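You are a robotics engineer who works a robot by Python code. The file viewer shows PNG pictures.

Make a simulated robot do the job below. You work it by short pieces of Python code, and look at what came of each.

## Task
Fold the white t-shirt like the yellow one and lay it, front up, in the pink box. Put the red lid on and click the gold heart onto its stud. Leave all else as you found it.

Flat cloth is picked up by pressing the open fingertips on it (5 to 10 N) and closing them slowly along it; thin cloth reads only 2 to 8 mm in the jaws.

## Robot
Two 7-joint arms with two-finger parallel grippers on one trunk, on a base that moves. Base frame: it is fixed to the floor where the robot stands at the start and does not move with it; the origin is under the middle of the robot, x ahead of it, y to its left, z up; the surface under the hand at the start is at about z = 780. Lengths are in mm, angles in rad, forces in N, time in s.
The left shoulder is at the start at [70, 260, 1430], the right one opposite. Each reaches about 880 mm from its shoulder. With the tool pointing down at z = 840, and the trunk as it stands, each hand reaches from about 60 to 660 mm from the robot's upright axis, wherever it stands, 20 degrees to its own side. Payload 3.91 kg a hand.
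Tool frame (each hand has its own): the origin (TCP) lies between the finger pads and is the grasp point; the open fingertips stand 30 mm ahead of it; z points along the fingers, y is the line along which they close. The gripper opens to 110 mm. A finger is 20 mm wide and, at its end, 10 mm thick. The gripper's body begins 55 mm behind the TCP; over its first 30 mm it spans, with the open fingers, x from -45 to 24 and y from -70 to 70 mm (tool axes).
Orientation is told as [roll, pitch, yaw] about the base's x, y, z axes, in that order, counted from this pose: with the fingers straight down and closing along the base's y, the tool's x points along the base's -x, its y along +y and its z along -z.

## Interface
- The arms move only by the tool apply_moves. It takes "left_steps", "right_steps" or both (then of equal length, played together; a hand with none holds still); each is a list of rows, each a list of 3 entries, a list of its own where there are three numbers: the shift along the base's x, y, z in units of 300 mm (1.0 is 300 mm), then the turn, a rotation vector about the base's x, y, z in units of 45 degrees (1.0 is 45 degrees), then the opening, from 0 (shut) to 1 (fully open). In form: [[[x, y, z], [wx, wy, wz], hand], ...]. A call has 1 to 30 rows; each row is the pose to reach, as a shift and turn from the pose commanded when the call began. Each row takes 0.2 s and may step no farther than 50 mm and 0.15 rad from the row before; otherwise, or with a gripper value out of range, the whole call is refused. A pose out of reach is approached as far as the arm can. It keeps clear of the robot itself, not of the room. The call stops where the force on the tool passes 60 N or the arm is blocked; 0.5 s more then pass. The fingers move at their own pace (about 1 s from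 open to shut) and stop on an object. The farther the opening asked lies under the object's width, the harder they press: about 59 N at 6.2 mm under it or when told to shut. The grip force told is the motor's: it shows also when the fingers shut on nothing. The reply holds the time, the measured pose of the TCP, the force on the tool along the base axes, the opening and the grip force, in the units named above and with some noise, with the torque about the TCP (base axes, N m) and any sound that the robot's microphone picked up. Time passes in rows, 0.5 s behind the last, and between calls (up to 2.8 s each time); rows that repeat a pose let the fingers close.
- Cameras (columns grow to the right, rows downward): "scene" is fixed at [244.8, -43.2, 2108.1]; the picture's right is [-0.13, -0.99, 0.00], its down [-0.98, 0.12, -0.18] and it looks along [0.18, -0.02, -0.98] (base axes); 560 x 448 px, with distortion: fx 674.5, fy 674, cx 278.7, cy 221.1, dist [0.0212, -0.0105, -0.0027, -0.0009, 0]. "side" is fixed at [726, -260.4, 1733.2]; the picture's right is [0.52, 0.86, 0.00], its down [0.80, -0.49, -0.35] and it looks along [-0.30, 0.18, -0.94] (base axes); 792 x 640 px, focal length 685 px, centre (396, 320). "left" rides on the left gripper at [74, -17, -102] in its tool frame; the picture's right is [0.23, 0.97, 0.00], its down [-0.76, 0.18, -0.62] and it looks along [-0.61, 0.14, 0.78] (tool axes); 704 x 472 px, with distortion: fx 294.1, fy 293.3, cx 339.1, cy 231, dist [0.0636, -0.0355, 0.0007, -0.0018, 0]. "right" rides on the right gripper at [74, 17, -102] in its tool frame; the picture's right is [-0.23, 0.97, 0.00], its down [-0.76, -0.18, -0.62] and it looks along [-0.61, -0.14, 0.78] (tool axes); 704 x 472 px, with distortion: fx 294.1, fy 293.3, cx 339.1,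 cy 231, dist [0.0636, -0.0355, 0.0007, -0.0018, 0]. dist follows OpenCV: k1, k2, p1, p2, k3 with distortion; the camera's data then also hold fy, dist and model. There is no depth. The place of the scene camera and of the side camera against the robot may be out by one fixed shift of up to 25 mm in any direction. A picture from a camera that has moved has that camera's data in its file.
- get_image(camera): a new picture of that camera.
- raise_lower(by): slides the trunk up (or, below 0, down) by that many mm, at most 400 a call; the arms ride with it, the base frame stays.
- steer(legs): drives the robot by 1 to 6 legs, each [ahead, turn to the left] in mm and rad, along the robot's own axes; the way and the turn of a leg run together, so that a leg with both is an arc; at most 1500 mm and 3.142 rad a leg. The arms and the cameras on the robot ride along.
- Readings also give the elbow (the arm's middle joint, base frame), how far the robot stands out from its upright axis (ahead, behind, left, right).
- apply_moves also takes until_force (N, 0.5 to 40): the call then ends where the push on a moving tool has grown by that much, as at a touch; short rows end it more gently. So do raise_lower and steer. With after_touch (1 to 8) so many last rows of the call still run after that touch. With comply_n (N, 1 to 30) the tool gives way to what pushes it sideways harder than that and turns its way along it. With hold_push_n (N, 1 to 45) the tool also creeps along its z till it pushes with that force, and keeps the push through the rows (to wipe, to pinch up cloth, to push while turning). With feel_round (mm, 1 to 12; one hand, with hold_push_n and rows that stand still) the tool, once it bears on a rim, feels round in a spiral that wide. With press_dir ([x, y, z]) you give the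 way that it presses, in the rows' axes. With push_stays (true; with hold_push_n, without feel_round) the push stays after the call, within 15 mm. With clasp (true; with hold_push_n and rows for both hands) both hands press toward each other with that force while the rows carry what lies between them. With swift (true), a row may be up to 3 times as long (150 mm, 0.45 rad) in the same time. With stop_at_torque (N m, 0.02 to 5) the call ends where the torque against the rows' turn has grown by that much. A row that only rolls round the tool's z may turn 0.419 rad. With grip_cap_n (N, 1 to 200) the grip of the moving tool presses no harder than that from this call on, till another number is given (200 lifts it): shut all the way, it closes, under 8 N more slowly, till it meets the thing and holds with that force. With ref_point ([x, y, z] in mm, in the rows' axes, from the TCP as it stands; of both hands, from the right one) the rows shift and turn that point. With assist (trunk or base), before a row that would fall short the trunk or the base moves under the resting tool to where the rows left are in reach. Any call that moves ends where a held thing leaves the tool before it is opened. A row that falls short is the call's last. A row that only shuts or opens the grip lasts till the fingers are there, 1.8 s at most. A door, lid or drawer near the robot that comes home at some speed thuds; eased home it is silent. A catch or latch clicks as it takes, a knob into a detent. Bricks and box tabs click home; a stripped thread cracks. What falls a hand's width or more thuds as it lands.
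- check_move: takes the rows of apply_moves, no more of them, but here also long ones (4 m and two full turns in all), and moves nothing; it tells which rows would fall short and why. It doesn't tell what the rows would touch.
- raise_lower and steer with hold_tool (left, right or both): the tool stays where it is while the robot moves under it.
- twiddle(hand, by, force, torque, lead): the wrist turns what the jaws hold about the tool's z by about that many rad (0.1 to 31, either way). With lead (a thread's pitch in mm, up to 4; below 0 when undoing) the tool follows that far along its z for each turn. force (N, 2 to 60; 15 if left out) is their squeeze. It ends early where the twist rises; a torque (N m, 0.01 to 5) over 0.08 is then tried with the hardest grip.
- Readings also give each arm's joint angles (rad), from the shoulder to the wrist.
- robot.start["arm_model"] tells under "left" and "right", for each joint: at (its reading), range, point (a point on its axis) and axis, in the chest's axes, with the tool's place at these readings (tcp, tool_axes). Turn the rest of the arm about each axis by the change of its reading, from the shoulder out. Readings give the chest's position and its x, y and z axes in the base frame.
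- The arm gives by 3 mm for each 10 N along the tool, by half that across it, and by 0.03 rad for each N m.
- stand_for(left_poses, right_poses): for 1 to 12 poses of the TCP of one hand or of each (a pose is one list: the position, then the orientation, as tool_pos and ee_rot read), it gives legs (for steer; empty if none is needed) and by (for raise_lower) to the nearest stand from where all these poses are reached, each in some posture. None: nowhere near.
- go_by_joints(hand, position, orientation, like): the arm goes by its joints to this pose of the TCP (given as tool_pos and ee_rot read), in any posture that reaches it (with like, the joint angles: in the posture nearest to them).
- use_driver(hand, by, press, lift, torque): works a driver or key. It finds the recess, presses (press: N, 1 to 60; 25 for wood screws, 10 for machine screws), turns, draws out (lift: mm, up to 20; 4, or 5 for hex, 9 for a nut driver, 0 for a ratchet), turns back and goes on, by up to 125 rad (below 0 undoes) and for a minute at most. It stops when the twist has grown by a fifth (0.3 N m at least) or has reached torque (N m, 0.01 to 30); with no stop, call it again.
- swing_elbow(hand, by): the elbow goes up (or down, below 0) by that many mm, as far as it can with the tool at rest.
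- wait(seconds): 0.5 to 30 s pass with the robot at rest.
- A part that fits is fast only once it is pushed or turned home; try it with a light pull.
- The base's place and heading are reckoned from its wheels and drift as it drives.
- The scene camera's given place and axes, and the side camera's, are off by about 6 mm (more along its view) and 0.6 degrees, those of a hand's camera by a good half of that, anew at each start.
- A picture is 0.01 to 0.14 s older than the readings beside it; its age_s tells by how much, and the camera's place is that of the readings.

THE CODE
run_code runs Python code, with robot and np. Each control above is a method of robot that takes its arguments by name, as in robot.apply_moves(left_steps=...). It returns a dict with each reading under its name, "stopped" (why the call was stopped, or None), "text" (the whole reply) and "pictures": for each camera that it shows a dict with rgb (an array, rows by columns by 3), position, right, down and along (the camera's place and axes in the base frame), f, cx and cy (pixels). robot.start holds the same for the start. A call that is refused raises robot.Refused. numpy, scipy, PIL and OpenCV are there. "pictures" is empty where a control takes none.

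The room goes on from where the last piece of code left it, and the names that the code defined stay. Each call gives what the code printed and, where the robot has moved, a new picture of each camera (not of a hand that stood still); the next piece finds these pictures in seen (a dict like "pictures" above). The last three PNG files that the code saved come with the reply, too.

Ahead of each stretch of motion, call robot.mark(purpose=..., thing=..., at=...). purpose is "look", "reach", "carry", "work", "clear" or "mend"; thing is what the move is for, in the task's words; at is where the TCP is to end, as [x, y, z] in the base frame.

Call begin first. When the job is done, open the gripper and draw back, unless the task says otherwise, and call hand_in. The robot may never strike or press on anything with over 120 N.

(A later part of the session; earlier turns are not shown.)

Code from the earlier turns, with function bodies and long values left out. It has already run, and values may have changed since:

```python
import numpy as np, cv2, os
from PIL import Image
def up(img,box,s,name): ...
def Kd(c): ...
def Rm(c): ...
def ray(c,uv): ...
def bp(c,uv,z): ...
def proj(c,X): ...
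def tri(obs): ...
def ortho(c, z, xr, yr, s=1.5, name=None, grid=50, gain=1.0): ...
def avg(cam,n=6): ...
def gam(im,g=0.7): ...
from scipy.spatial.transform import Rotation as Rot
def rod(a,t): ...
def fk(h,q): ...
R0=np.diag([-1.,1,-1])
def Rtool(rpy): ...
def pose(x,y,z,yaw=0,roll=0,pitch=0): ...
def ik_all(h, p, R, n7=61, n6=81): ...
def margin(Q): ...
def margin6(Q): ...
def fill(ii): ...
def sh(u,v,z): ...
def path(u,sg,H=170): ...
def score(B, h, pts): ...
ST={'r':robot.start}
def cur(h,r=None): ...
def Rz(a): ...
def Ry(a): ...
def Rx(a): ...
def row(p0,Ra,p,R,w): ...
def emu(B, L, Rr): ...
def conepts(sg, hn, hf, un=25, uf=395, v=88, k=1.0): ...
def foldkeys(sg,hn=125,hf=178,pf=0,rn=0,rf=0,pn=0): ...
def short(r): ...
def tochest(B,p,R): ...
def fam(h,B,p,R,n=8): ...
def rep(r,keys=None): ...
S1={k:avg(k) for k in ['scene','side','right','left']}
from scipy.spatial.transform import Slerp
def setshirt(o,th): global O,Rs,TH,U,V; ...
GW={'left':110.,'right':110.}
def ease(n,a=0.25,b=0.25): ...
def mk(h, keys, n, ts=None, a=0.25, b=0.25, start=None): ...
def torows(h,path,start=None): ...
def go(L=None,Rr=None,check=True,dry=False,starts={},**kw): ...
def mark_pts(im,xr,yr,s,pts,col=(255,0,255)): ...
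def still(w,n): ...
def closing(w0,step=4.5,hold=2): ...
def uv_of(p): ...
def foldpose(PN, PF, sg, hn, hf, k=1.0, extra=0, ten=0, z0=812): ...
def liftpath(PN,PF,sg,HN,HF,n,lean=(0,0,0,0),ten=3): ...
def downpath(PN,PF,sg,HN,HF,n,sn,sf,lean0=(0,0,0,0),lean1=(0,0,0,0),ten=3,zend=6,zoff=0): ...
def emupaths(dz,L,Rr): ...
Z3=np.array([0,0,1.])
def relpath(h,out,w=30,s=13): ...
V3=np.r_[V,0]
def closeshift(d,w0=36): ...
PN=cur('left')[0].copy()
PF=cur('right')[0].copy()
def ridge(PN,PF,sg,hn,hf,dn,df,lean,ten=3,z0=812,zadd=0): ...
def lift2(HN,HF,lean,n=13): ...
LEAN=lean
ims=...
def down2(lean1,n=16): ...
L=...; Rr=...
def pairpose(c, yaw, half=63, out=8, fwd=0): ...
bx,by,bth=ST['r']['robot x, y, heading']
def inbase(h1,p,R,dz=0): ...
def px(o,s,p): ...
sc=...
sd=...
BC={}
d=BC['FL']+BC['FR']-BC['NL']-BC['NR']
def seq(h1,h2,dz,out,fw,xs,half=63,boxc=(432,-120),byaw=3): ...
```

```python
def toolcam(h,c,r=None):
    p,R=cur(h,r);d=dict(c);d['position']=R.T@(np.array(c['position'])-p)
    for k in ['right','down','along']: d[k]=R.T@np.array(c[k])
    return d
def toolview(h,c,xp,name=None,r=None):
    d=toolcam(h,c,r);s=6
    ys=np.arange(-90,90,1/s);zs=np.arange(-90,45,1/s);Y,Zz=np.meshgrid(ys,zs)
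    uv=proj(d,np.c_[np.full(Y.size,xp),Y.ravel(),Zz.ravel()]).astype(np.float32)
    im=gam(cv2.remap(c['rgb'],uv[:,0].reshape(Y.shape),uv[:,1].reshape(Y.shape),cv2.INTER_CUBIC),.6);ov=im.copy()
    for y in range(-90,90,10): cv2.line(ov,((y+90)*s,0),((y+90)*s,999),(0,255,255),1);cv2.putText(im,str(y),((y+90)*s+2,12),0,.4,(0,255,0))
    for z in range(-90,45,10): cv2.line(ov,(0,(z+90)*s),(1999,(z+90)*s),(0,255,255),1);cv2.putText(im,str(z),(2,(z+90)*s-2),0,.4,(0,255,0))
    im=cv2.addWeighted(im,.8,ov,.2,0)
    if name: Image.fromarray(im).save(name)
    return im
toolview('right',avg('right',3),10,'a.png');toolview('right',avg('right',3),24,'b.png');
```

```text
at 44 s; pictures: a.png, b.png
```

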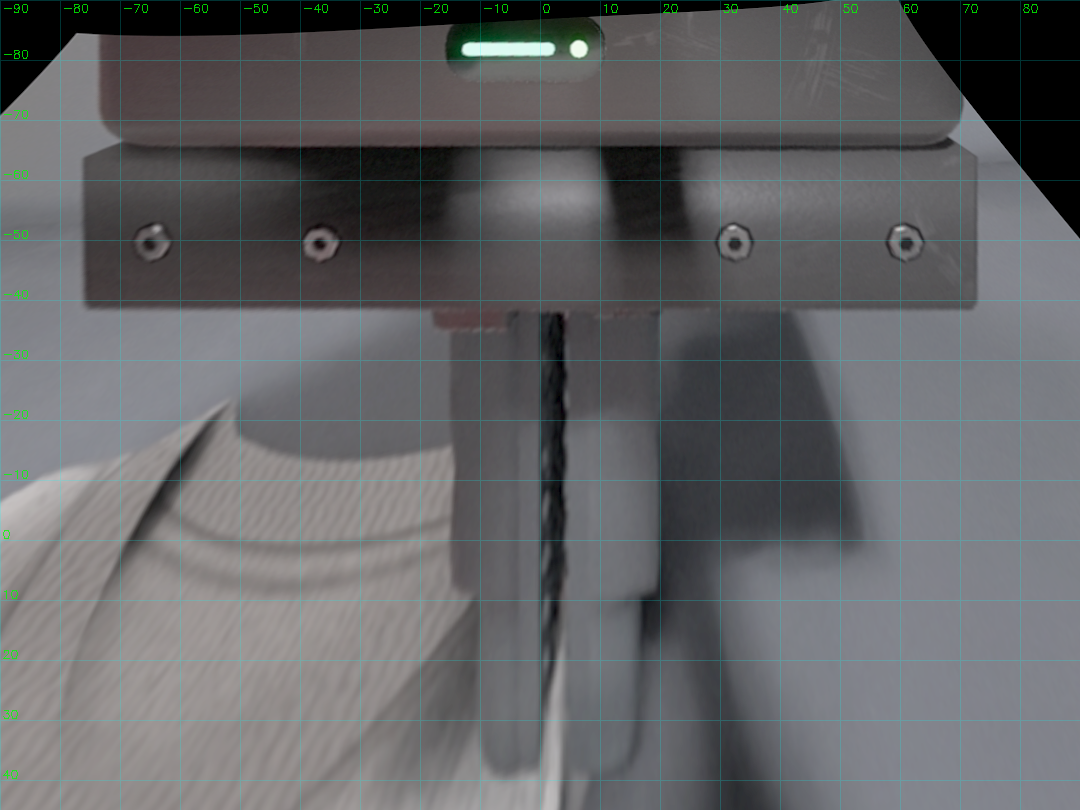

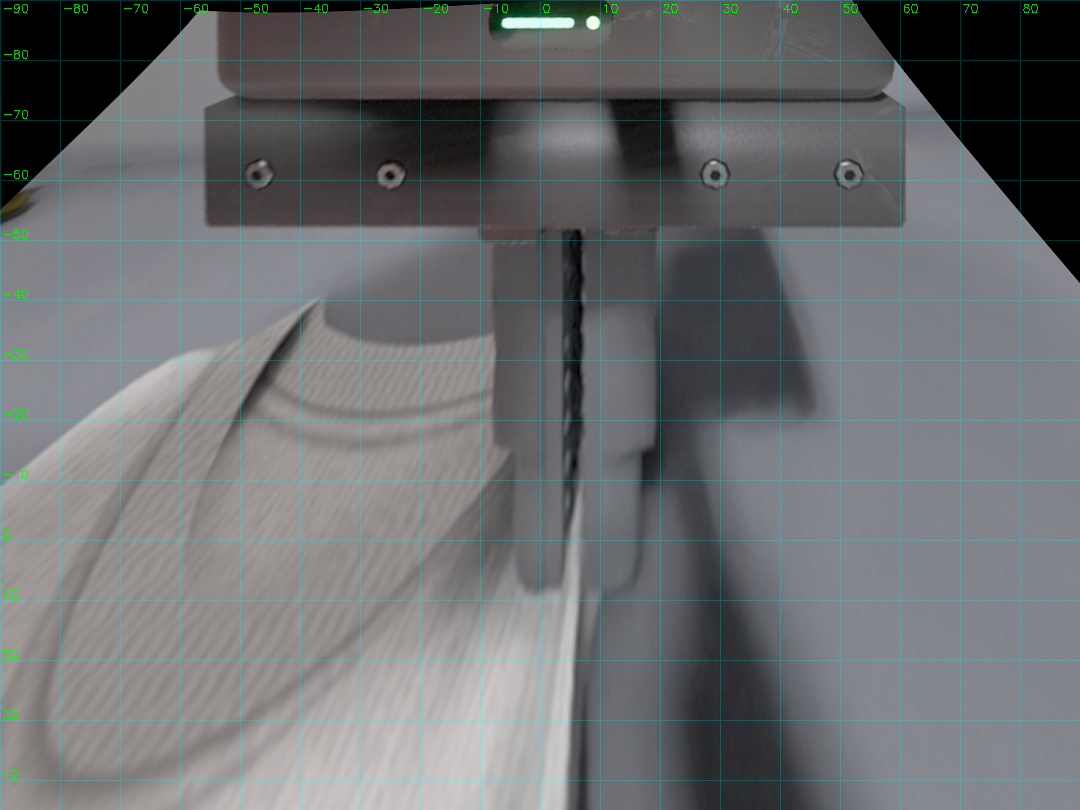

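```python
def seq(h1,h2,dz,out,fw,xs,half=63,boxc=(434,-125),byaw=3,top=1118):
    W={'left':[],'right':[]}
    for h in W:
        p,R=cur(h);W[h].append((p+V3*15+Z3*40,R,30))
    def add(hh,c,yaw,o,f,d):
        a,b=pairpose(c,yaw,half,o,f);W['left'].append((*inbase(hh,*a,d),46));W['right'].append((*inbase(hh,*b,d),46))
    add(h1,[505,249,860],0,out,0,dz);add(h1,[505,249,784],0,out,0,dz)
    add(h1,[505+xs*.5,249,930],0,out+3,fw*.6,dz);add(h1,[505+xs,249,top],0,out+5,fw,dz)
    y=np.radians(byaw);e=np.array([np.cos(y),np.sin(y),0]);c=np.r_[boxc,0]
    add(h2,c+e*90+Z3*top,y,out+5,fw,dz);add(h2,c+e*95+Z3*1000,y,out+5,fw*.7,dz);add(h2,c+Z3*895,y,out+3,fw*.3,dz);add(h2,c-e*92+Z3*803,y,out,0,dz);add(h2,c-e*92+Z3*900,y,out,0,dz)
    return robot.check_move(left_steps=torows('left',W['left']),right_steps=torows('right',W['right']))
for dz in [0,45]:
  for h1,h2 in [(24,-25),(22,-20),(22,-30)]:
    for out,fw,xs in [(0,10,20),(2,15,30),(2,25,40),(2,35,50)]:
        print(dz,h1,h2,out,fw,xs,short(seq(h1,h2,dz,out,fw,xs)))
```

```text
0 24 -25 0 10 20 right: row 4, 5, 6, 7, 8, 10 (row 4: the arm would meet the robot's body; short by 12.0 mm and 0.017
0 24 -25 2 15 30 every row is in reach
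0 24 -25 2 25 40 every row is in reach
0 24 -25 2 35 50 every row is in reach
0 22 -20 0 10 20 every row is in reach
0 22 -20 2 15 30 every row is in reach
0 22 -20 2 25 40 every row is in reach
0 22 -20 2 35 50 every row is in reach
0 22 -30 0 10 20 every row is in reach
0 22 -30 2 15 30 every row is in reach
0 22 -30 2 25 40 every row is in reach
0 22 -30 2 35 50 every row is in reach
45 24 -25 0 10 20 every row is in reach
45 24 -25 2 15 30 every row is in reach
45 24 -25 2 25 40 every row is in reach
45 24 -25 2 35 50 every row is in reach
45 22 -20 0 10 20 every row is in reach
45 22 -20 2 15 30 every row is in reach
45 22 -20 2 25 40 every row is in reach
45 22 -20 2 35 50 every row is in reach
45 22 -30 0 10 20 every row is in reach
45 22 -30 2 15 30 every row is in reach
45 22 -30 2 25 40 every row is in reach
45 22 -30 2 35 50 every row is in reach
at 44 s; pictures: scene, side
```

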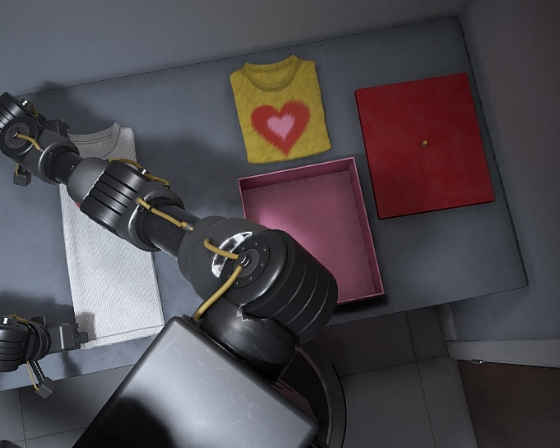

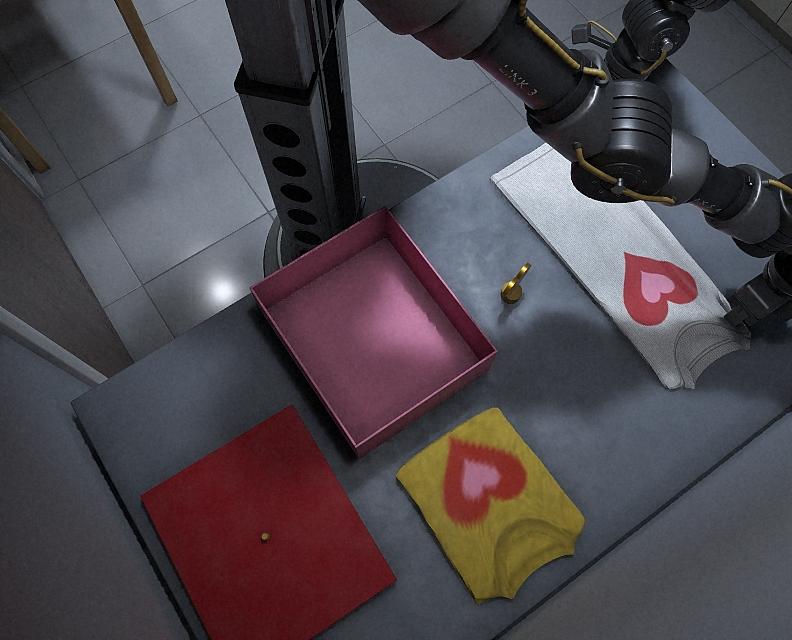

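```python
L=relpath('left',V3);Rr=relpath('right',V3,s=11)
GW.update(left=30,right=30)
a,b=pairpose([505,249,865],0,63,2);hl=inbase(22,*a);hr=inbase(22,*b)
print(hl[0],hr[0])
def slerp(A,B,t): return Slerp([0,1],Rot.from_matrix([A,B]))(t).as_matrix()
L+=mk('left',[(L[-1][0]*.8+hl[0]*.2+Z3*22,slerp(L[-1][1],hl[1],.2),33),(hl[0],hl[1],46)],17,a=0.05,b=.25,start=L[-1][:2])
Rr+=mk('right',[(Rr[-1][0]*.8+hr[0]*.2+Z3*22,slerp(Rr[-1][1],hr[1],.2),33),(hr[0],hr[1],46)],17,a=0.05,b=.25,start=Rr[-1][:2])
robot.mark(purpose='reach',thing='white t-shirt, middle fold line',at=[505.,186.,815.])
r=go(L,Rr)
assert r is not None and r['stopped'] is None
r=rep(robot.steer(legs=[[0,float(np.radians(22)-bth)*1.04]]))
S8={k:avg(k,4) for k in ['scene','side','right','left']}
ims=[ortho(S8[k],786,(270,760),(120,400),2,None,grid=20) for k in ['left','right','side']];Image.fromarray(np.hstack(ims)).save('a.png')
```

```text
[374.03516114 465.56228188 894.98172481] [424.74519259 347.93338318 894.98172481]
CHECK: right hand would fall short: row 15, 16, 17, 18, 19, 20, 21, 22 (row 15: the arm would meet the robot's body; short by 17.0 mm and 0.122 rad; another posture of the arm reaches the last pose; with assist the robot looks for a place from which the rows are in reach)
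Traceback (most recent call last):
  File "code34", line 11, in <module>
    assert r is not None and r['stopped'] is None
           ^^^^^^^^^^^^^^^^^^^^^^^^^^^^^^^^^^^^^^
AssertionError
at 44 s; pictures: scene, side
```

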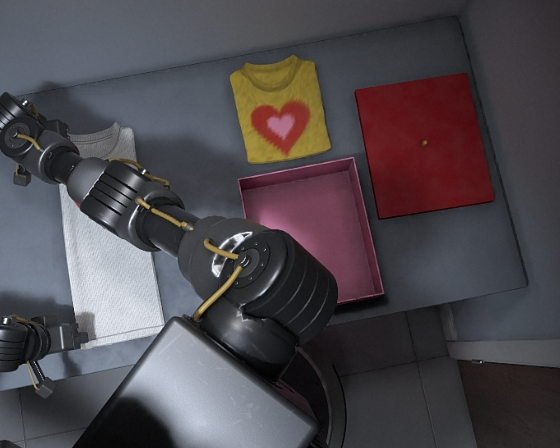

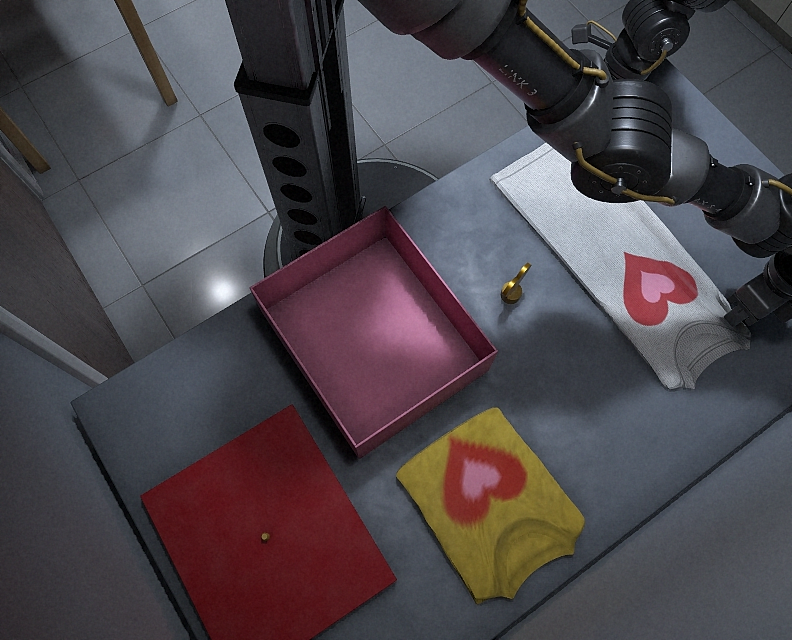

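```python
GW.update(left=0,right=0)
B1=(bx,by,np.radians(22),-45);B2=(bx,by,np.radians(-25),-45)
y=np.radians(3);e=np.array([np.cos(y),np.sin(y),0]);c=np.array([434,-125,0])
KEY=[('hover',B1,pairpose([505,249,865],0,63,2)),('pinch',B1,pairpose([505,249,784],0,63,2)),('lift',B1,pairpose([540,249,1118],0,63,7,20)),
 ('over',B2,pairpose(c+e*90+Z3*1118,y,63,7,20)),('touch',B2,pairpose(c+e*95+Z3*1000,y,63,7,14)),('end',B2,pairpose(c-e*92+Z3*803,y,63,2,0))]
for n,B,(a,b) in KEY:
    print(n,'right');fam('right',B,*b,n=7)
for n,B,(a,b) in KEY:
    print(n,'left');fam('left',B,*a,n=4)
```

```text
hover right
   [ 0.2  -0.11 -0.47  1.64  0.05 -1.84 -0.75] elb [ 171. -203. -361.] m 0.17
   [ 0.18 -0.21 -0.25  1.62 -0.47 -1.85 -0.45] elb [ 164. -175. -358.] m 0.15
   [ 0.34 -0.01 -0.85  1.57  0.92 -1.9  -1.25] elb [ 215. -233. -350.] m 0.11
   [ 0.22 -0.36  0.08  1.53 -1.16 -1.94 -0.05] elb [ 179. -128. -339.] m 0.04
   [ 1.08  0.17 -1.62  1.48 -1.35 -0.47  1.65] elb [ 403. -294. -178.] m 0.12
   [ 1.34  0.09 -2.08  1.56 -1.   -0.23  1.84] elb [ 436. -267. -102.] m 0.46
   [ 1.56 -0.12 -2.56  1.61 -0.56 -0.06  2.1 ] elb [ 443. -197.  -28.] m 0.01
pinch right
   [ 0.18 -0.11 -0.44  1.4  -0.03 -1.59 -0.7 ] elb [ 165. -204. -363.] m 0.29
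   [ 0.23 -0.11 -0.32  1.34 -0.7  -1.57 -0.15] elb [ 184. -210. -358.] m 0.29
   [ 0.33 -0.08 -0.34  1.23 -1.16 -1.5   0.32] elb [ 220. -220. -346.] m 0.31
   [ 0.44 -0.01 -0.53  1.15 -1.36 -1.33  0.67] elb [ 257. -240. -330.] m 0.10
   [ 0.64  0.1  -1.    1.15 -1.36 -0.97  1.02] elb [ 311. -272. -293.] m 0.10
   [ 0.99  0.12 -1.73  1.24 -1.11 -0.47  1.43] elb [ 384. -277. -213.] m 0.36
   [ 1.34 -0.12 -2.56  1.36 -0.56 -0.07  1.96] elb [ 428. -197. -110.] m 0.00
lift right
   [ 1.83  0.12 -1.85  2.11 -1.39 -0.24  2.35] elb [ 439. -275.   89.] m 0.08
   [ 1.84  0.11 -1.86  2.11 -1.37 -0.23  2.35] elb [ 438. -274.   93.] m 0.09
   [ 1.99  0.05 -2.05  2.13 -1.14 -0.2   2.38] elb [ 423. -254.  140.] m 0.32
   [ 2.11 -0.02 -2.22  2.13 -0.93 -0.17  2.4 ] elb [ 405. -228.  176.] m 0.35
   [ 2.15 -0.06 -2.28  2.14 -0.85 -0.17  2.41] elb [ 396. -215.  189.] m 0.28
   [ 2.28 -0.2  -2.49  2.14 -0.56 -0.14  2.45] elb [ 364. -167.  222.] m 0.08
over right
   [ 1.5   0.31 -1.41  1.89 -1.45 -0.27  1.02] elb [ 439. -348.  -22.] m 0.02
   [ 1.62  0.32 -1.59  1.91 -1.28 -0.21  1.05] elb [ 438. -351.   16.] m 0.19
   [ 1.72  0.31 -1.75  1.92 -1.13 -0.17  1.08] elb [ 436. -347.   51.] m 0.34
   [ 1.81  0.29 -1.89  1.93 -1.   -0.13  1.12] elb [ 432. -340.   80.] m 0.47
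   [ 1.91  0.25 -2.04  1.94 -0.85 -0.1   1.15] elb [ 427. -328.  111.] m 0.52
   [ 2.02  0.18 -2.23  1.95 -0.66 -0.07  1.21] elb [ 417. -305.  147.] m 0.34
   [ 2.18  0.02 -2.51  1.97 -0.33 -0.03  1.3 ] elb [ 395. -252.  195.] m 0.05
touch right
   [ 0.39 -0.23 -0.34  1.76  0.19 -1.97 -1.85] elb [ 236. -165. -328.] m 0.03
   [ 0.44 -0.15 -0.5   1.74  0.51 -1.99 -2.  ] elb [ 252. -191. -326.] m 0.02
   [ 1.21  0.25 -1.34  1.62 -1.45 -0.43  0.74] elb [ 422. -326. -125.] m 0.02
   [ 1.38  0.26 -1.63  1.66 -1.22 -0.3   0.82] elb [ 436. -329.  -73.] m 0.24
   [ 1.53  0.24 -1.88  1.69 -1.01 -0.2   0.91] elb [ 444. -320.  -24.] m 0.45
   [ 1.71  0.14 -2.2   1.72 -0.73 -0.1   1.04] elb [ 447. -290.   36.] m 0.37
   [ 1.87 -0.02 -2.53  1.75 -0.39 -0.03  1.2 ] elb [ 438. -236.   89.] m 0.04
end right
   [-0.05  0.02 -0.46  1.77  0.2  -1.73 -1.8 ] elb [  81. -254. -379.] m 0.28
   [-0.07 -0.05 -0.28  1.77 -0.23 -1.73 -1.55] elb [  72. -232. -379.] m 0.28
   [-0.07 -0.14 -0.1   1.75 -0.67 -1.75 -1.3 ] elb [  76. -206. -376.] m 0.26
   [-0.03 -0.23  0.08  1.7  -1.11 -1.79 -1.05] elb [  91. -176. -369.] m 0.17
   [ 0.72  0.36 -1.35  1.64 -1.45 -0.77  0.64] elb [ 315. -364. -271.] m 0.01
   [ 1.05  0.32 -1.91  1.7  -1.09 -0.53  0.83] elb [ 384. -352. -193.] m 0.38
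   [ 1.35  0.08 -2.5   1.75 -0.62 -0.35  1.1 ] elb [ 434. -273. -107.] m 0.07
hover left
   [ 0.32 -0.16 -0.4   1.46  0.07 -1.81 -1.6 ] elb [ 213.  188. -344.] m 0.20
   [ 0.43 -0.1  -0.72  1.36  0.97 -1.86 -2.2 ] elb [ 246.  200. -331.] m 0.15
   [ 1.07  0.13 -1.51  1.24 -1.37 -0.43  0.66] elb [ 404.  279. -179.] m 0.10
   [ 1.54 -0.1  -2.52  1.42 -0.59  0.1   1.2 ] elb [444. 205. -38.] m 0.04
pinch left
   [ 0.31 -0.16 -0.36  1.2  -0.01 -1.55 -1.55] elb [ 211.  188. -345.] m 0.24
   [ 0.46 -0.08 -0.36  1.03 -1.   -1.43 -0.6 ] elb [ 264.  218. -324.] m 0.32
   [ 0.79  0.06 -1.12  0.91 -1.25 -0.77  0.15] elb [ 350.  254. -256.] m 0.21
   [ 1.31 -0.11 -2.51  1.14 -0.61  0.1   1.05] elb [ 425.  199. -120.] m 0.06
lift left
   [ 1.55  0.32 -1.49  1.91 -1.4  -0.27  1.15] elb [439. 350.  -3.] m 0.07
   [ 1.74  0.31 -1.77  1.93 -1.14 -0.19  1.2 ] elb [435. 346.  56.] m 0.33
   [ 2.    0.2  -2.18  1.96 -0.74 -0.1   1.3 ] elb [419. 311. 140.] m 0.39
   [ 2.17  0.03 -2.5   1.98 -0.38 -0.06  1.4 ] elb [396. 254. 195.] m 0.07
over left
   [ 1.9   0.06 -1.93  2.16 -1.33 -0.2   2.54] elb [432. 253. 113.] m 0.13
   [ 1.97  0.03 -2.02  2.16 -1.22 -0.19  2.55] elb [424. 242. 137.] m 0.25
   [ 2.09 -0.04 -2.17  2.17 -1.02 -0.17  2.57] elb [406. 219. 171.] m 0.35
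   [ 2.33 -0.27 -2.51  2.18 -0.53 -0.13  2.62] elb [349. 141. 229.] m 0.05
touch left
   [ 1.51  0.16 -1.86  1.95 -1.38 -0.43  2.28] elb [447. 290. -32.] m 0.09
   [ 1.67  0.09 -2.09  1.97 -1.14 -0.37  2.33] elb [449. 266.  21.] m 0.33
   [ 1.84 -0.05 -2.36  1.99 -0.84 -0.3   2.4 ] elb [439. 221.  78.] m 0.21
   [ 1.94 -0.17 -2.54  2.01 -0.61 -0.27  2.46] elb [424. 177. 109.] m 0.02
end left
   [ 0.01 -0.02 -0.86  1.7   0.03 -1.69 -0.25] elb [  94.  229. -378.] m 0.32
   [-0.02 -0.12 -0.57  1.65 -0.82 -1.71  0.3 ] elb [  87.  196. -374.] m 0.28
   [ 0.82  0.   -1.68  1.55 -1.39 -0.77  2.  ] elb [ 343.  229. -262.] m 0.07
   [ 1.32 -0.34 -2.53  1.66 -0.69 -0.33  2.46] elb [ 403.  117. -112.] m 0.04
at 44 s; pictures: none, as the robot has not moved
```

```python
L=relpath('left',V3);Rr=relpath('right',V3,s=11)
GW.update(left=30,right=30)
L+=mk('left',[(L[-1][0]*.8+hl[0]*.2+Z3*22,slerp(L[-1][1],hl[1],.2),33),(hl[0],hl[1],46)],12,a=0.05,b=.25,start=L[-1][:2])
Rr+=mk('right',[(Rr[-1][0]+[-8,2,30],Rr[-1][1],36),(np.array([640.,345,900]),Rz(.35)@R0,46)],12,a=0.05,b=.4,start=Rr[-1][:2])
robot.mark(purpose='clear',thing='white t-shirt, left fold',at=[640.,345.,900.])
r=go(L,Rr)
assert r is not None and r['stopped'] is None
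S8a={k:avg(k,4) for k in ['scene','side','right','left']}
def rpy(R): return list(map(float,Rot.from_matrix(R@R0.T).as_euler('xyz')))
robot.mark(purpose='reach',thing='white t-shirt, middle fold line',at=[505.,186.,815.])
r=rep(robot.go_by_joints(hand='right',position=list(map(float,hr[0])),orientation=rpy(hr[1]),like=[1.30,0.10,-2.0,1.55,-1.05,-0.27,1.8]))
assert r['stopped'] is None
r=rep(robot.steer(legs=[[0,float(np.radians(22)-bth)*1.04]]))
S8={k:avg(k,4) for k in ['scene','side','right','left']}
ims=[ortho(S8[k],786,(270,760),(120,400),2,None,grid=20) for k in ['left','right','side']];Image.fromarray(np.hstack(ims)).save('a.png')
```

```text
t=47.9 stopped=None
 left p=[374.2, 466.1, 894.9] rot=[0.003, -0.026, -1.168] F=[0.0, -0.2, 0.0] w=46.7 gf=0.0
    q=[1.388, 0.054, -2.162, 1.375, -0.925, -0.058, 0.972] elb=[202.0, 560.0, 1299.0]
 right p=[640.4, 345.1, 899.4] rot=[-0.005, -0.002, 0.354] F=[0.1, -0.1, 0.0] w=47.0 gf=0.0
    q=[0.536, -0.049, -0.138, 1.175, 0.164, -1.716, 0.412] elb=[444.0, 105.0, 1076.0]
 base [70.0, 72.0, 0.791] chest [71.5, 68.9, 1385.2] 
 ["left joints allow a turn about the tool's z of: [4.189, -2.269]", "right joints allow a turn about the tool's z of: [4.014, -5.236]"]
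t=51.6 stopped=None
 left p=[374.2, 465.5, 894.8] rot=[0.003, -0.026, -1.168] F=[-0.2, -0.2, 0.0] w=46.7 gf=0.1
    q=[1.386, 0.054, -2.162, 1.374, -0.923, -0.058, 0.972] elb=[202.0, 559.0, 1299.0]
 right p=[425.4, 346.7, 894.6] rot=[0.002, -0.037, 1.979] F=[0.4, -0.2, 0.0] w=47.0 gf=0.1
    q=[1.311, 0.091, -2.035, 1.532, -1.037, -0.248, 1.81] elb=[566.0, 186.0, 1275.0]
 base [70.0, 72.0, 0.791] chest [71.8, 68.2, 1385.8] 
 []
t=53.6 stopped=None
 left p=[508.7, 310.7, 895.2] rot=[0.003, -0.026, -1.58] F=[0.0, -0.1, 0.0] w=46.7 gf=0.1
    q=[1.388, 0.052, -2.161, 1.374, -0.925, -0.059, 0.972] elb=[389.0, 466.0, 1299.0]
 right p=[507.3, 182.3, 894.9] rot=[-0.002, -0.035, 1.567] F=[0.2, 0.0, 0.1] w=47.0 gf=0.0
    q=[1.311, 0.086, -2.035, 1.532, -1.042, -0.251, 1.815] elb=[571.0, -20.0, 1275.0]
 base [71.2, 68.3, 0.375] chest [72.3, 68.1, 1385.8] 
 []
at 54 s; pictures: scene, right, left, side, a.png
```

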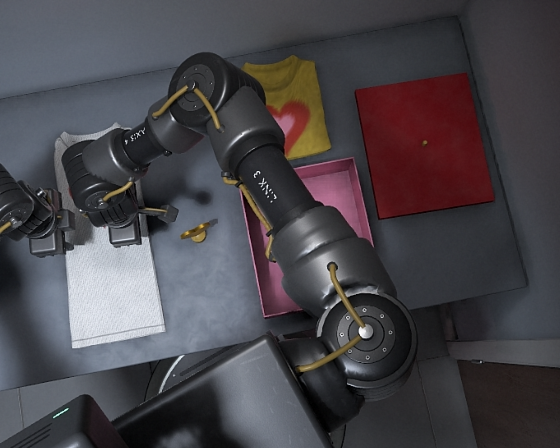

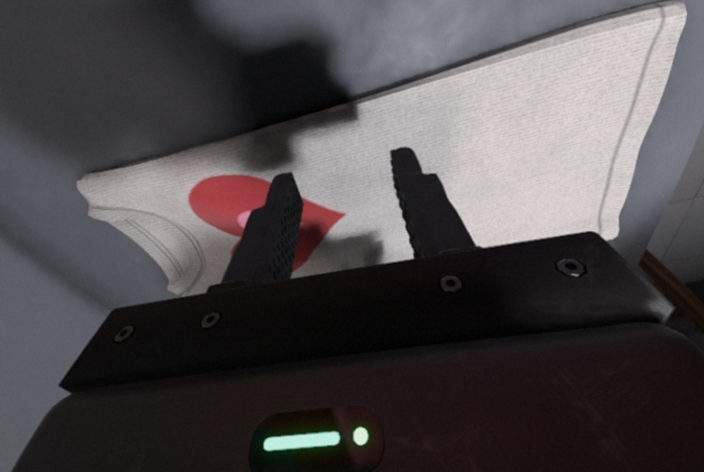

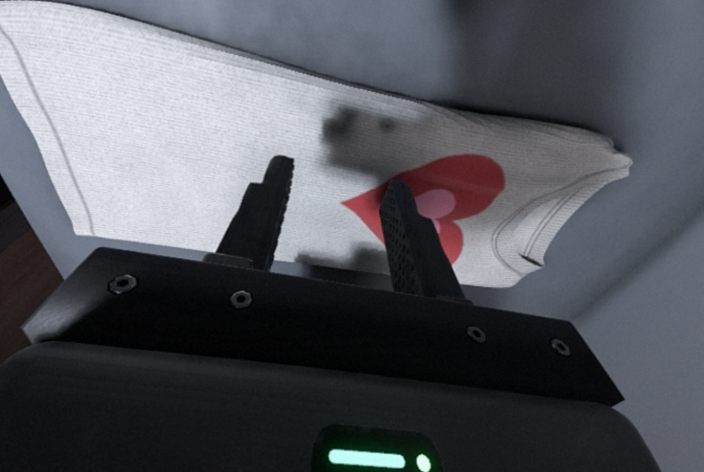

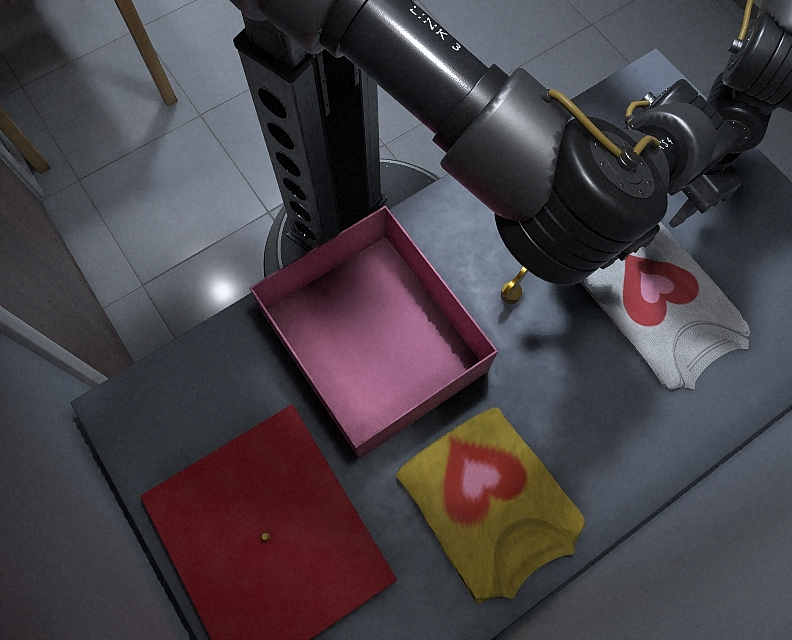

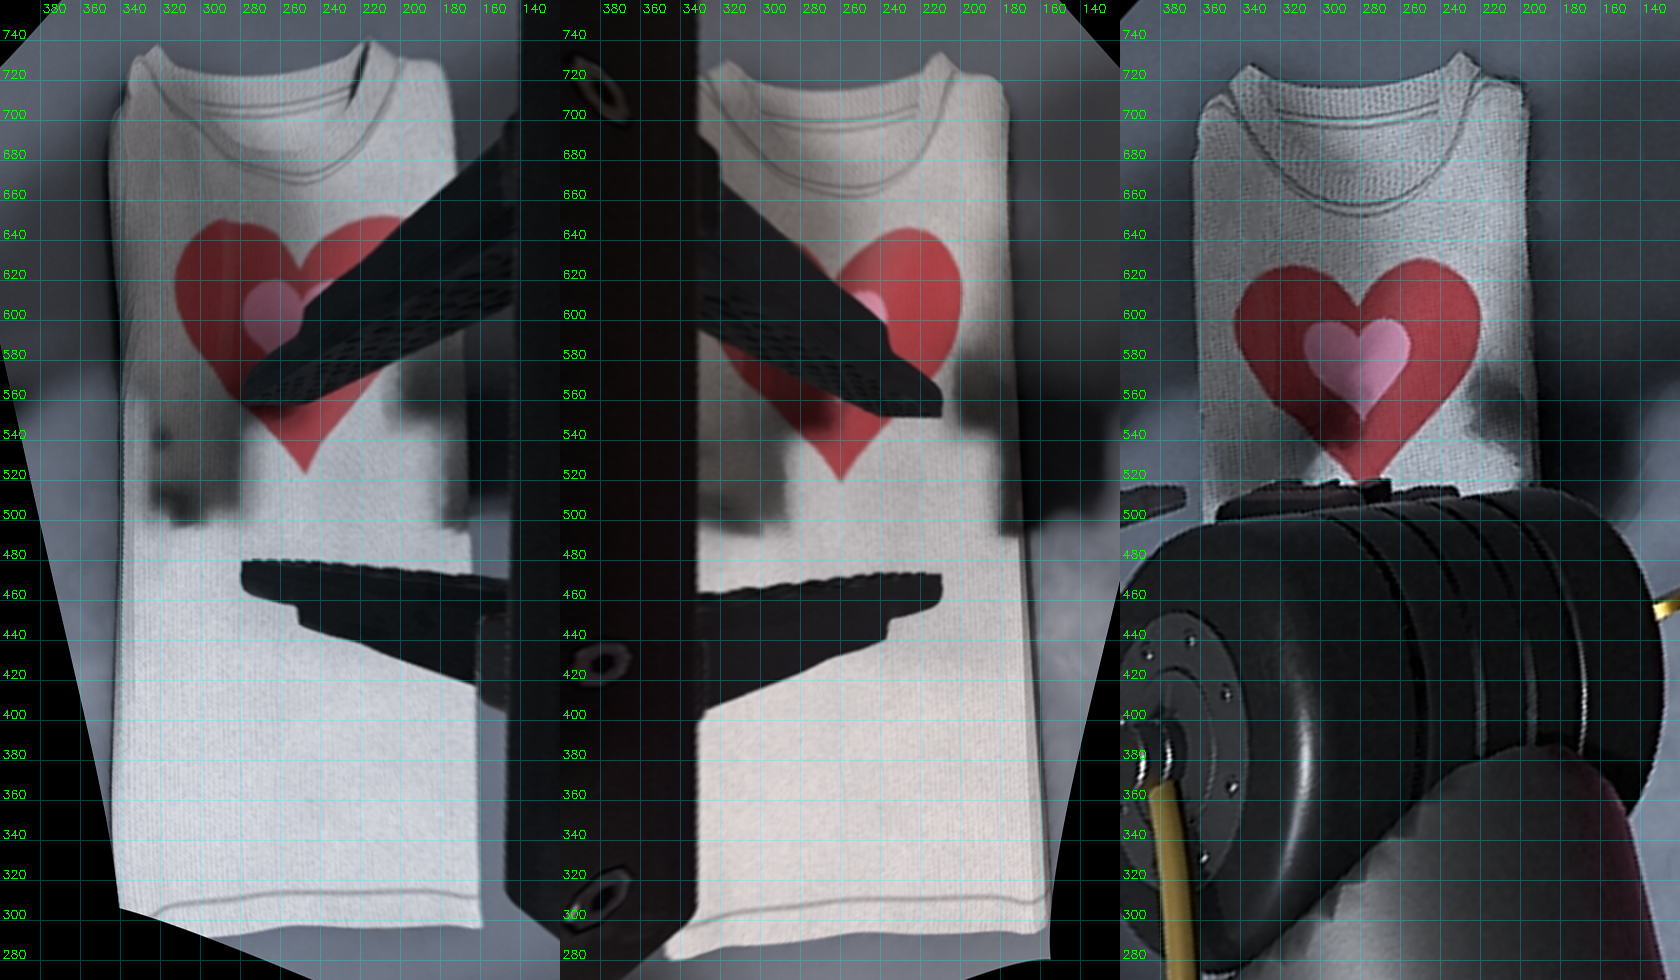

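```python
ims=[ortho(S8a['scene'],790,(260,850),(150,400),1.8,None,grid=20),ortho(S8['scene'],790,(260,850),(150,400),1.8,None,grid=20),ortho(S8a['side'],790,(260,850),(150,400),1.8,None,grid=20),ortho(S8a['side'],793,(260,850),(-230,20),1.8,None,grid=20)]
Image.fromarray(np.hstack(ims)).save('a.png')
up(gam(S8a['left']['rgb'],.8),(0,0,704,300),2,'b.png')
X,e=tri([(S8['left'],(341.5,203.5)),(S8['right'],(345,213.5))]);print('heart tip',X,e)
print(ST['r']['robot x, y, heading'])
```

```text
heart tip [520.56029826 253.12017061 795.2065551 ] [2.8338865923353938, 2.8338865923353573]
[71.2, 68.3, 0.375]
at 54 s; pictures: a.png, b.png
```

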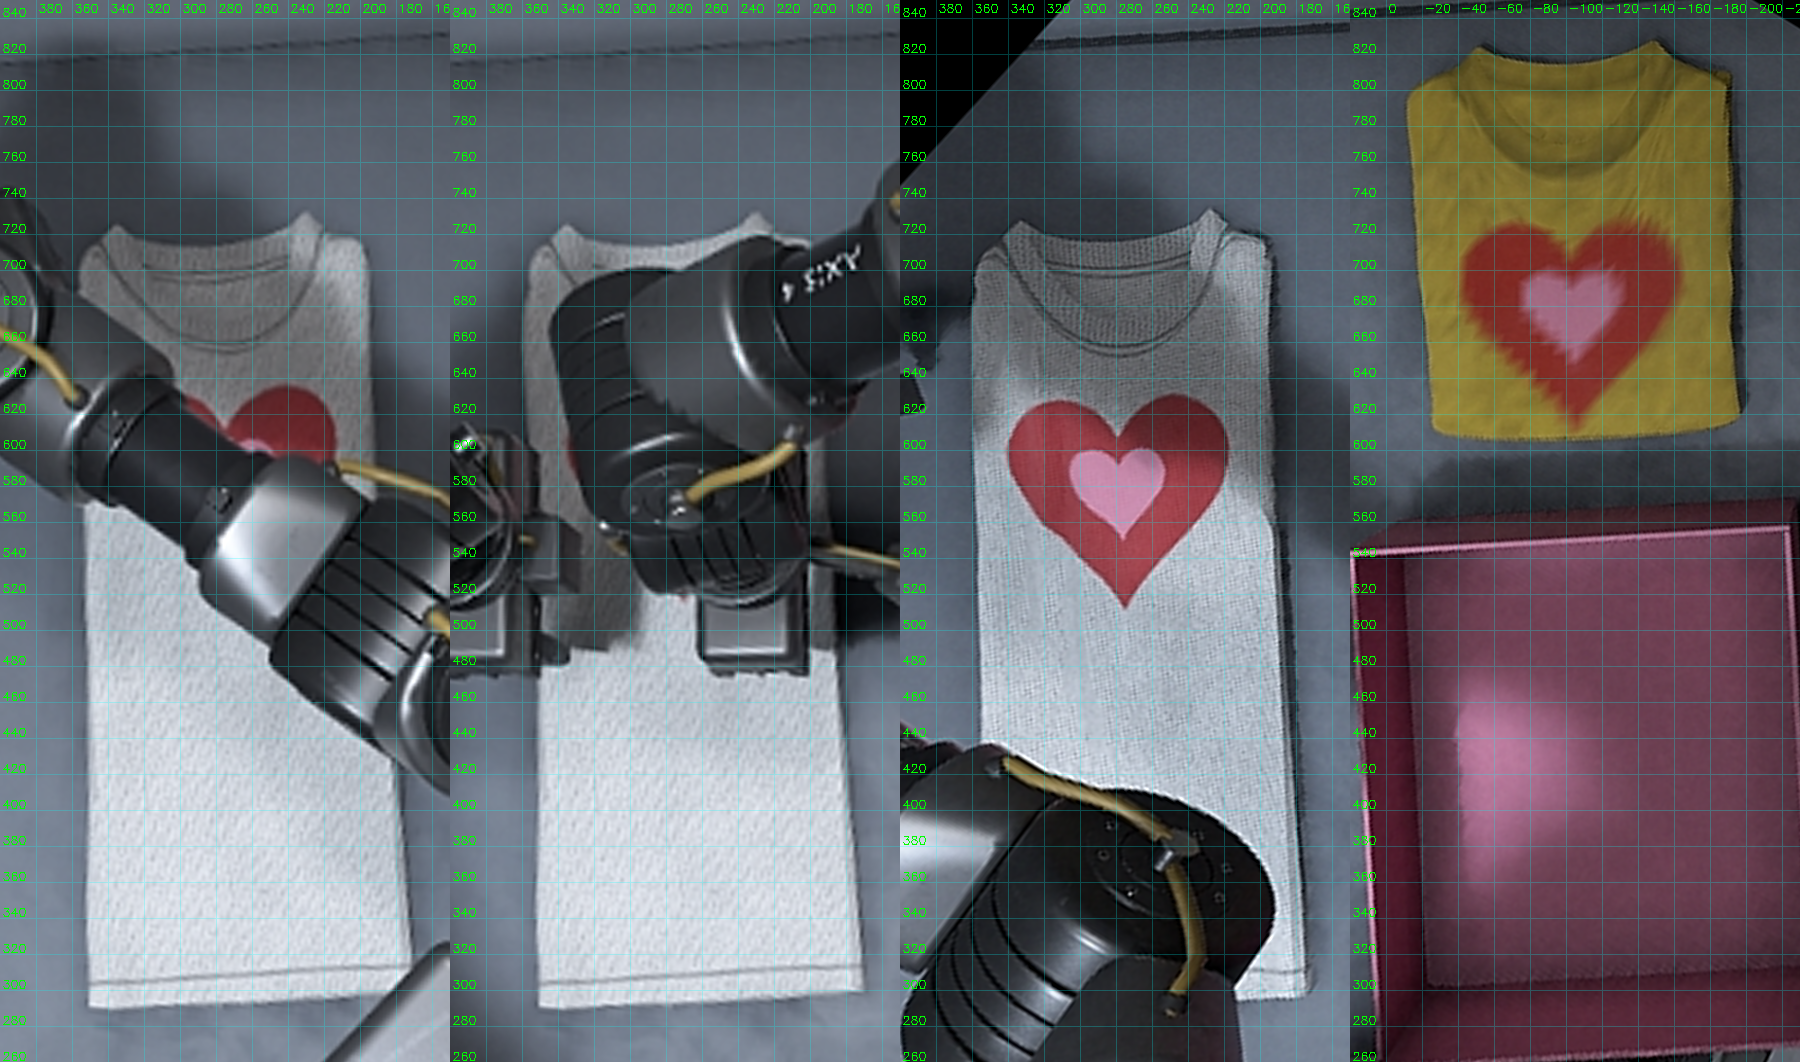

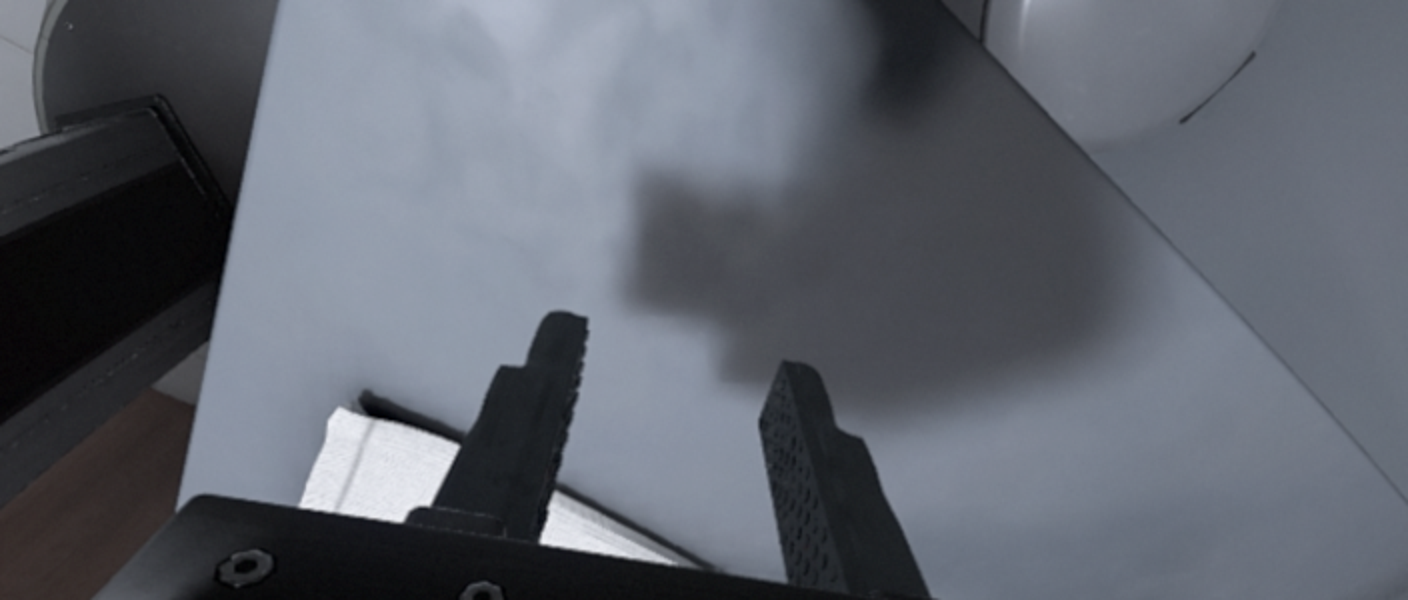

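```python
YW=np.radians(1.3)
a,b=pairpose([507,254,791],YW,63,2)
robot.mark(purpose='reach',thing='white t-shirt, middle fold line',at=list(map(float,b[0])))
r=go(mk('left',[(a[0],a[1],46)],6),mk('right',[(b[0],b[1],46)],6))
assert r is not None and r['stopped'] is None
r=rep(robot.apply_moves(left_steps=still(46,7),right_steps=still(46,7),hold_push_n=8))
fz=[r[h+'_contact_force'][2] for h in ['left','right']];assert min(fz)>4.5,fz
robot.mark(purpose='work',thing='white t-shirt, pinch middle fold line',at=list(map(float,cur('right')[0])))
rows=[[[0,0,0],[0,0,0],w/110] for w in [40,34,28,22,16,0,0]]
r=rep(robot.apply_moves(left_steps=rows,right_steps=rows,hold_push_n=8));GW.update(left=0,right=0)
S9={k:avg(k,4) for k in ['right','left']}
up(gam(S9['left']['rgb'],.6),(200,40,500,260),4,'a.png');up(gam(S9['right']['rgb'],.6),(200,40,500,260),4,'b.png')
```

```text
t=55.5 stopped=None
 left p=[505.6, 318.6, 820.5] rot=[0.0, -0.035, -1.55] F=[0.0, -0.2, 0.2] w=45.6 gf=0.0
    q=[1.211, 0.03, -2.159, 1.133, -0.864, -0.07, 0.826] elb=[372.0, 450.0, 1236.0]
 right p=[508.8, 190.9, 820.8] rot=[0.002, -0.03, 1.593] F=[0.0, 0.2, 0.1] w=44.0 gf=0.1
    q=[1.171, 0.019, -2.093, 1.267, -0.925, -0.234, 1.623] elb=[544.0, -5.0, 1224.0]
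 base [71.1, 68.3, 0.375] chest [72.0, 69.1, 1385.5] 
 ["left joints allow a turn about the tool's z of: [4.014, -4.363]", "right joints allow a turn about the tool's z of: [3.84, -4.887]"]
t=57.6 stopped=None
 left p=[505.7, 318.3, 815.0] rot=[0.003, -0.033, -1.552] F=[-0.5, 0.5, 7.5] w=45.6 gf=0.1
    q=[1.199, 0.023, -2.162, 1.107, -0.855, -0.068, 0.813] elb=[371.0, 447.0, 1232.0]
 right p=[507.4, 190.9, 814.4] rot=[0.0, -0.03, 1.593] F=[0.0, -0.3, 5.8] w=44.0 gf=1.0
    q=[1.155, 0.012, -2.096, 1.241, -0.916, -0.234, 1.609] elb=[540.0, -4.0, 1219.0]
 base [71.1, 68.3, 0.375] chest [70.5, 68.6, 1385.5] 
 ["left joints allow a turn about the tool's z of: [4.014, -4.363]", "right joints allow a turn about the tool's z of: [3.84, -4.887]"]
t=59.9 stopped=None
 left p=[505.7, 317.4, 814.7] rot=[0.003, -0.033, -1.548] F=[-0.6, -0.7, 7.3] w=3.5 gf=58.8
    q=[1.196, 0.023, -2.159, 1.107, -0.857, -0.072, 0.815] elb=[371.0, 446.0, 1231.0]
 right p=[507.8, 191.2, 814.6] rot=[-0.002, -0.033, 1.593] F=[1.0, 0.0, 7.7] w=5.4 gf=56.0
    q=[1.155, 0.014, -2.094, 1.243, -0.913, -0.237, 1.607] elb=[540.0, -4.0, 1218.0]
 base [71.2, 68.3, 0.375] chest [70.7, 68.2, 1385.5] 
 ["left joints allow a turn about the tool's z of: [4.014, -4.363]", "right joints allow a turn about the tool's z of: [3.84, -4.887]"]
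at 60 s; pictures: scene, right, left, side, a.png, b.png
```

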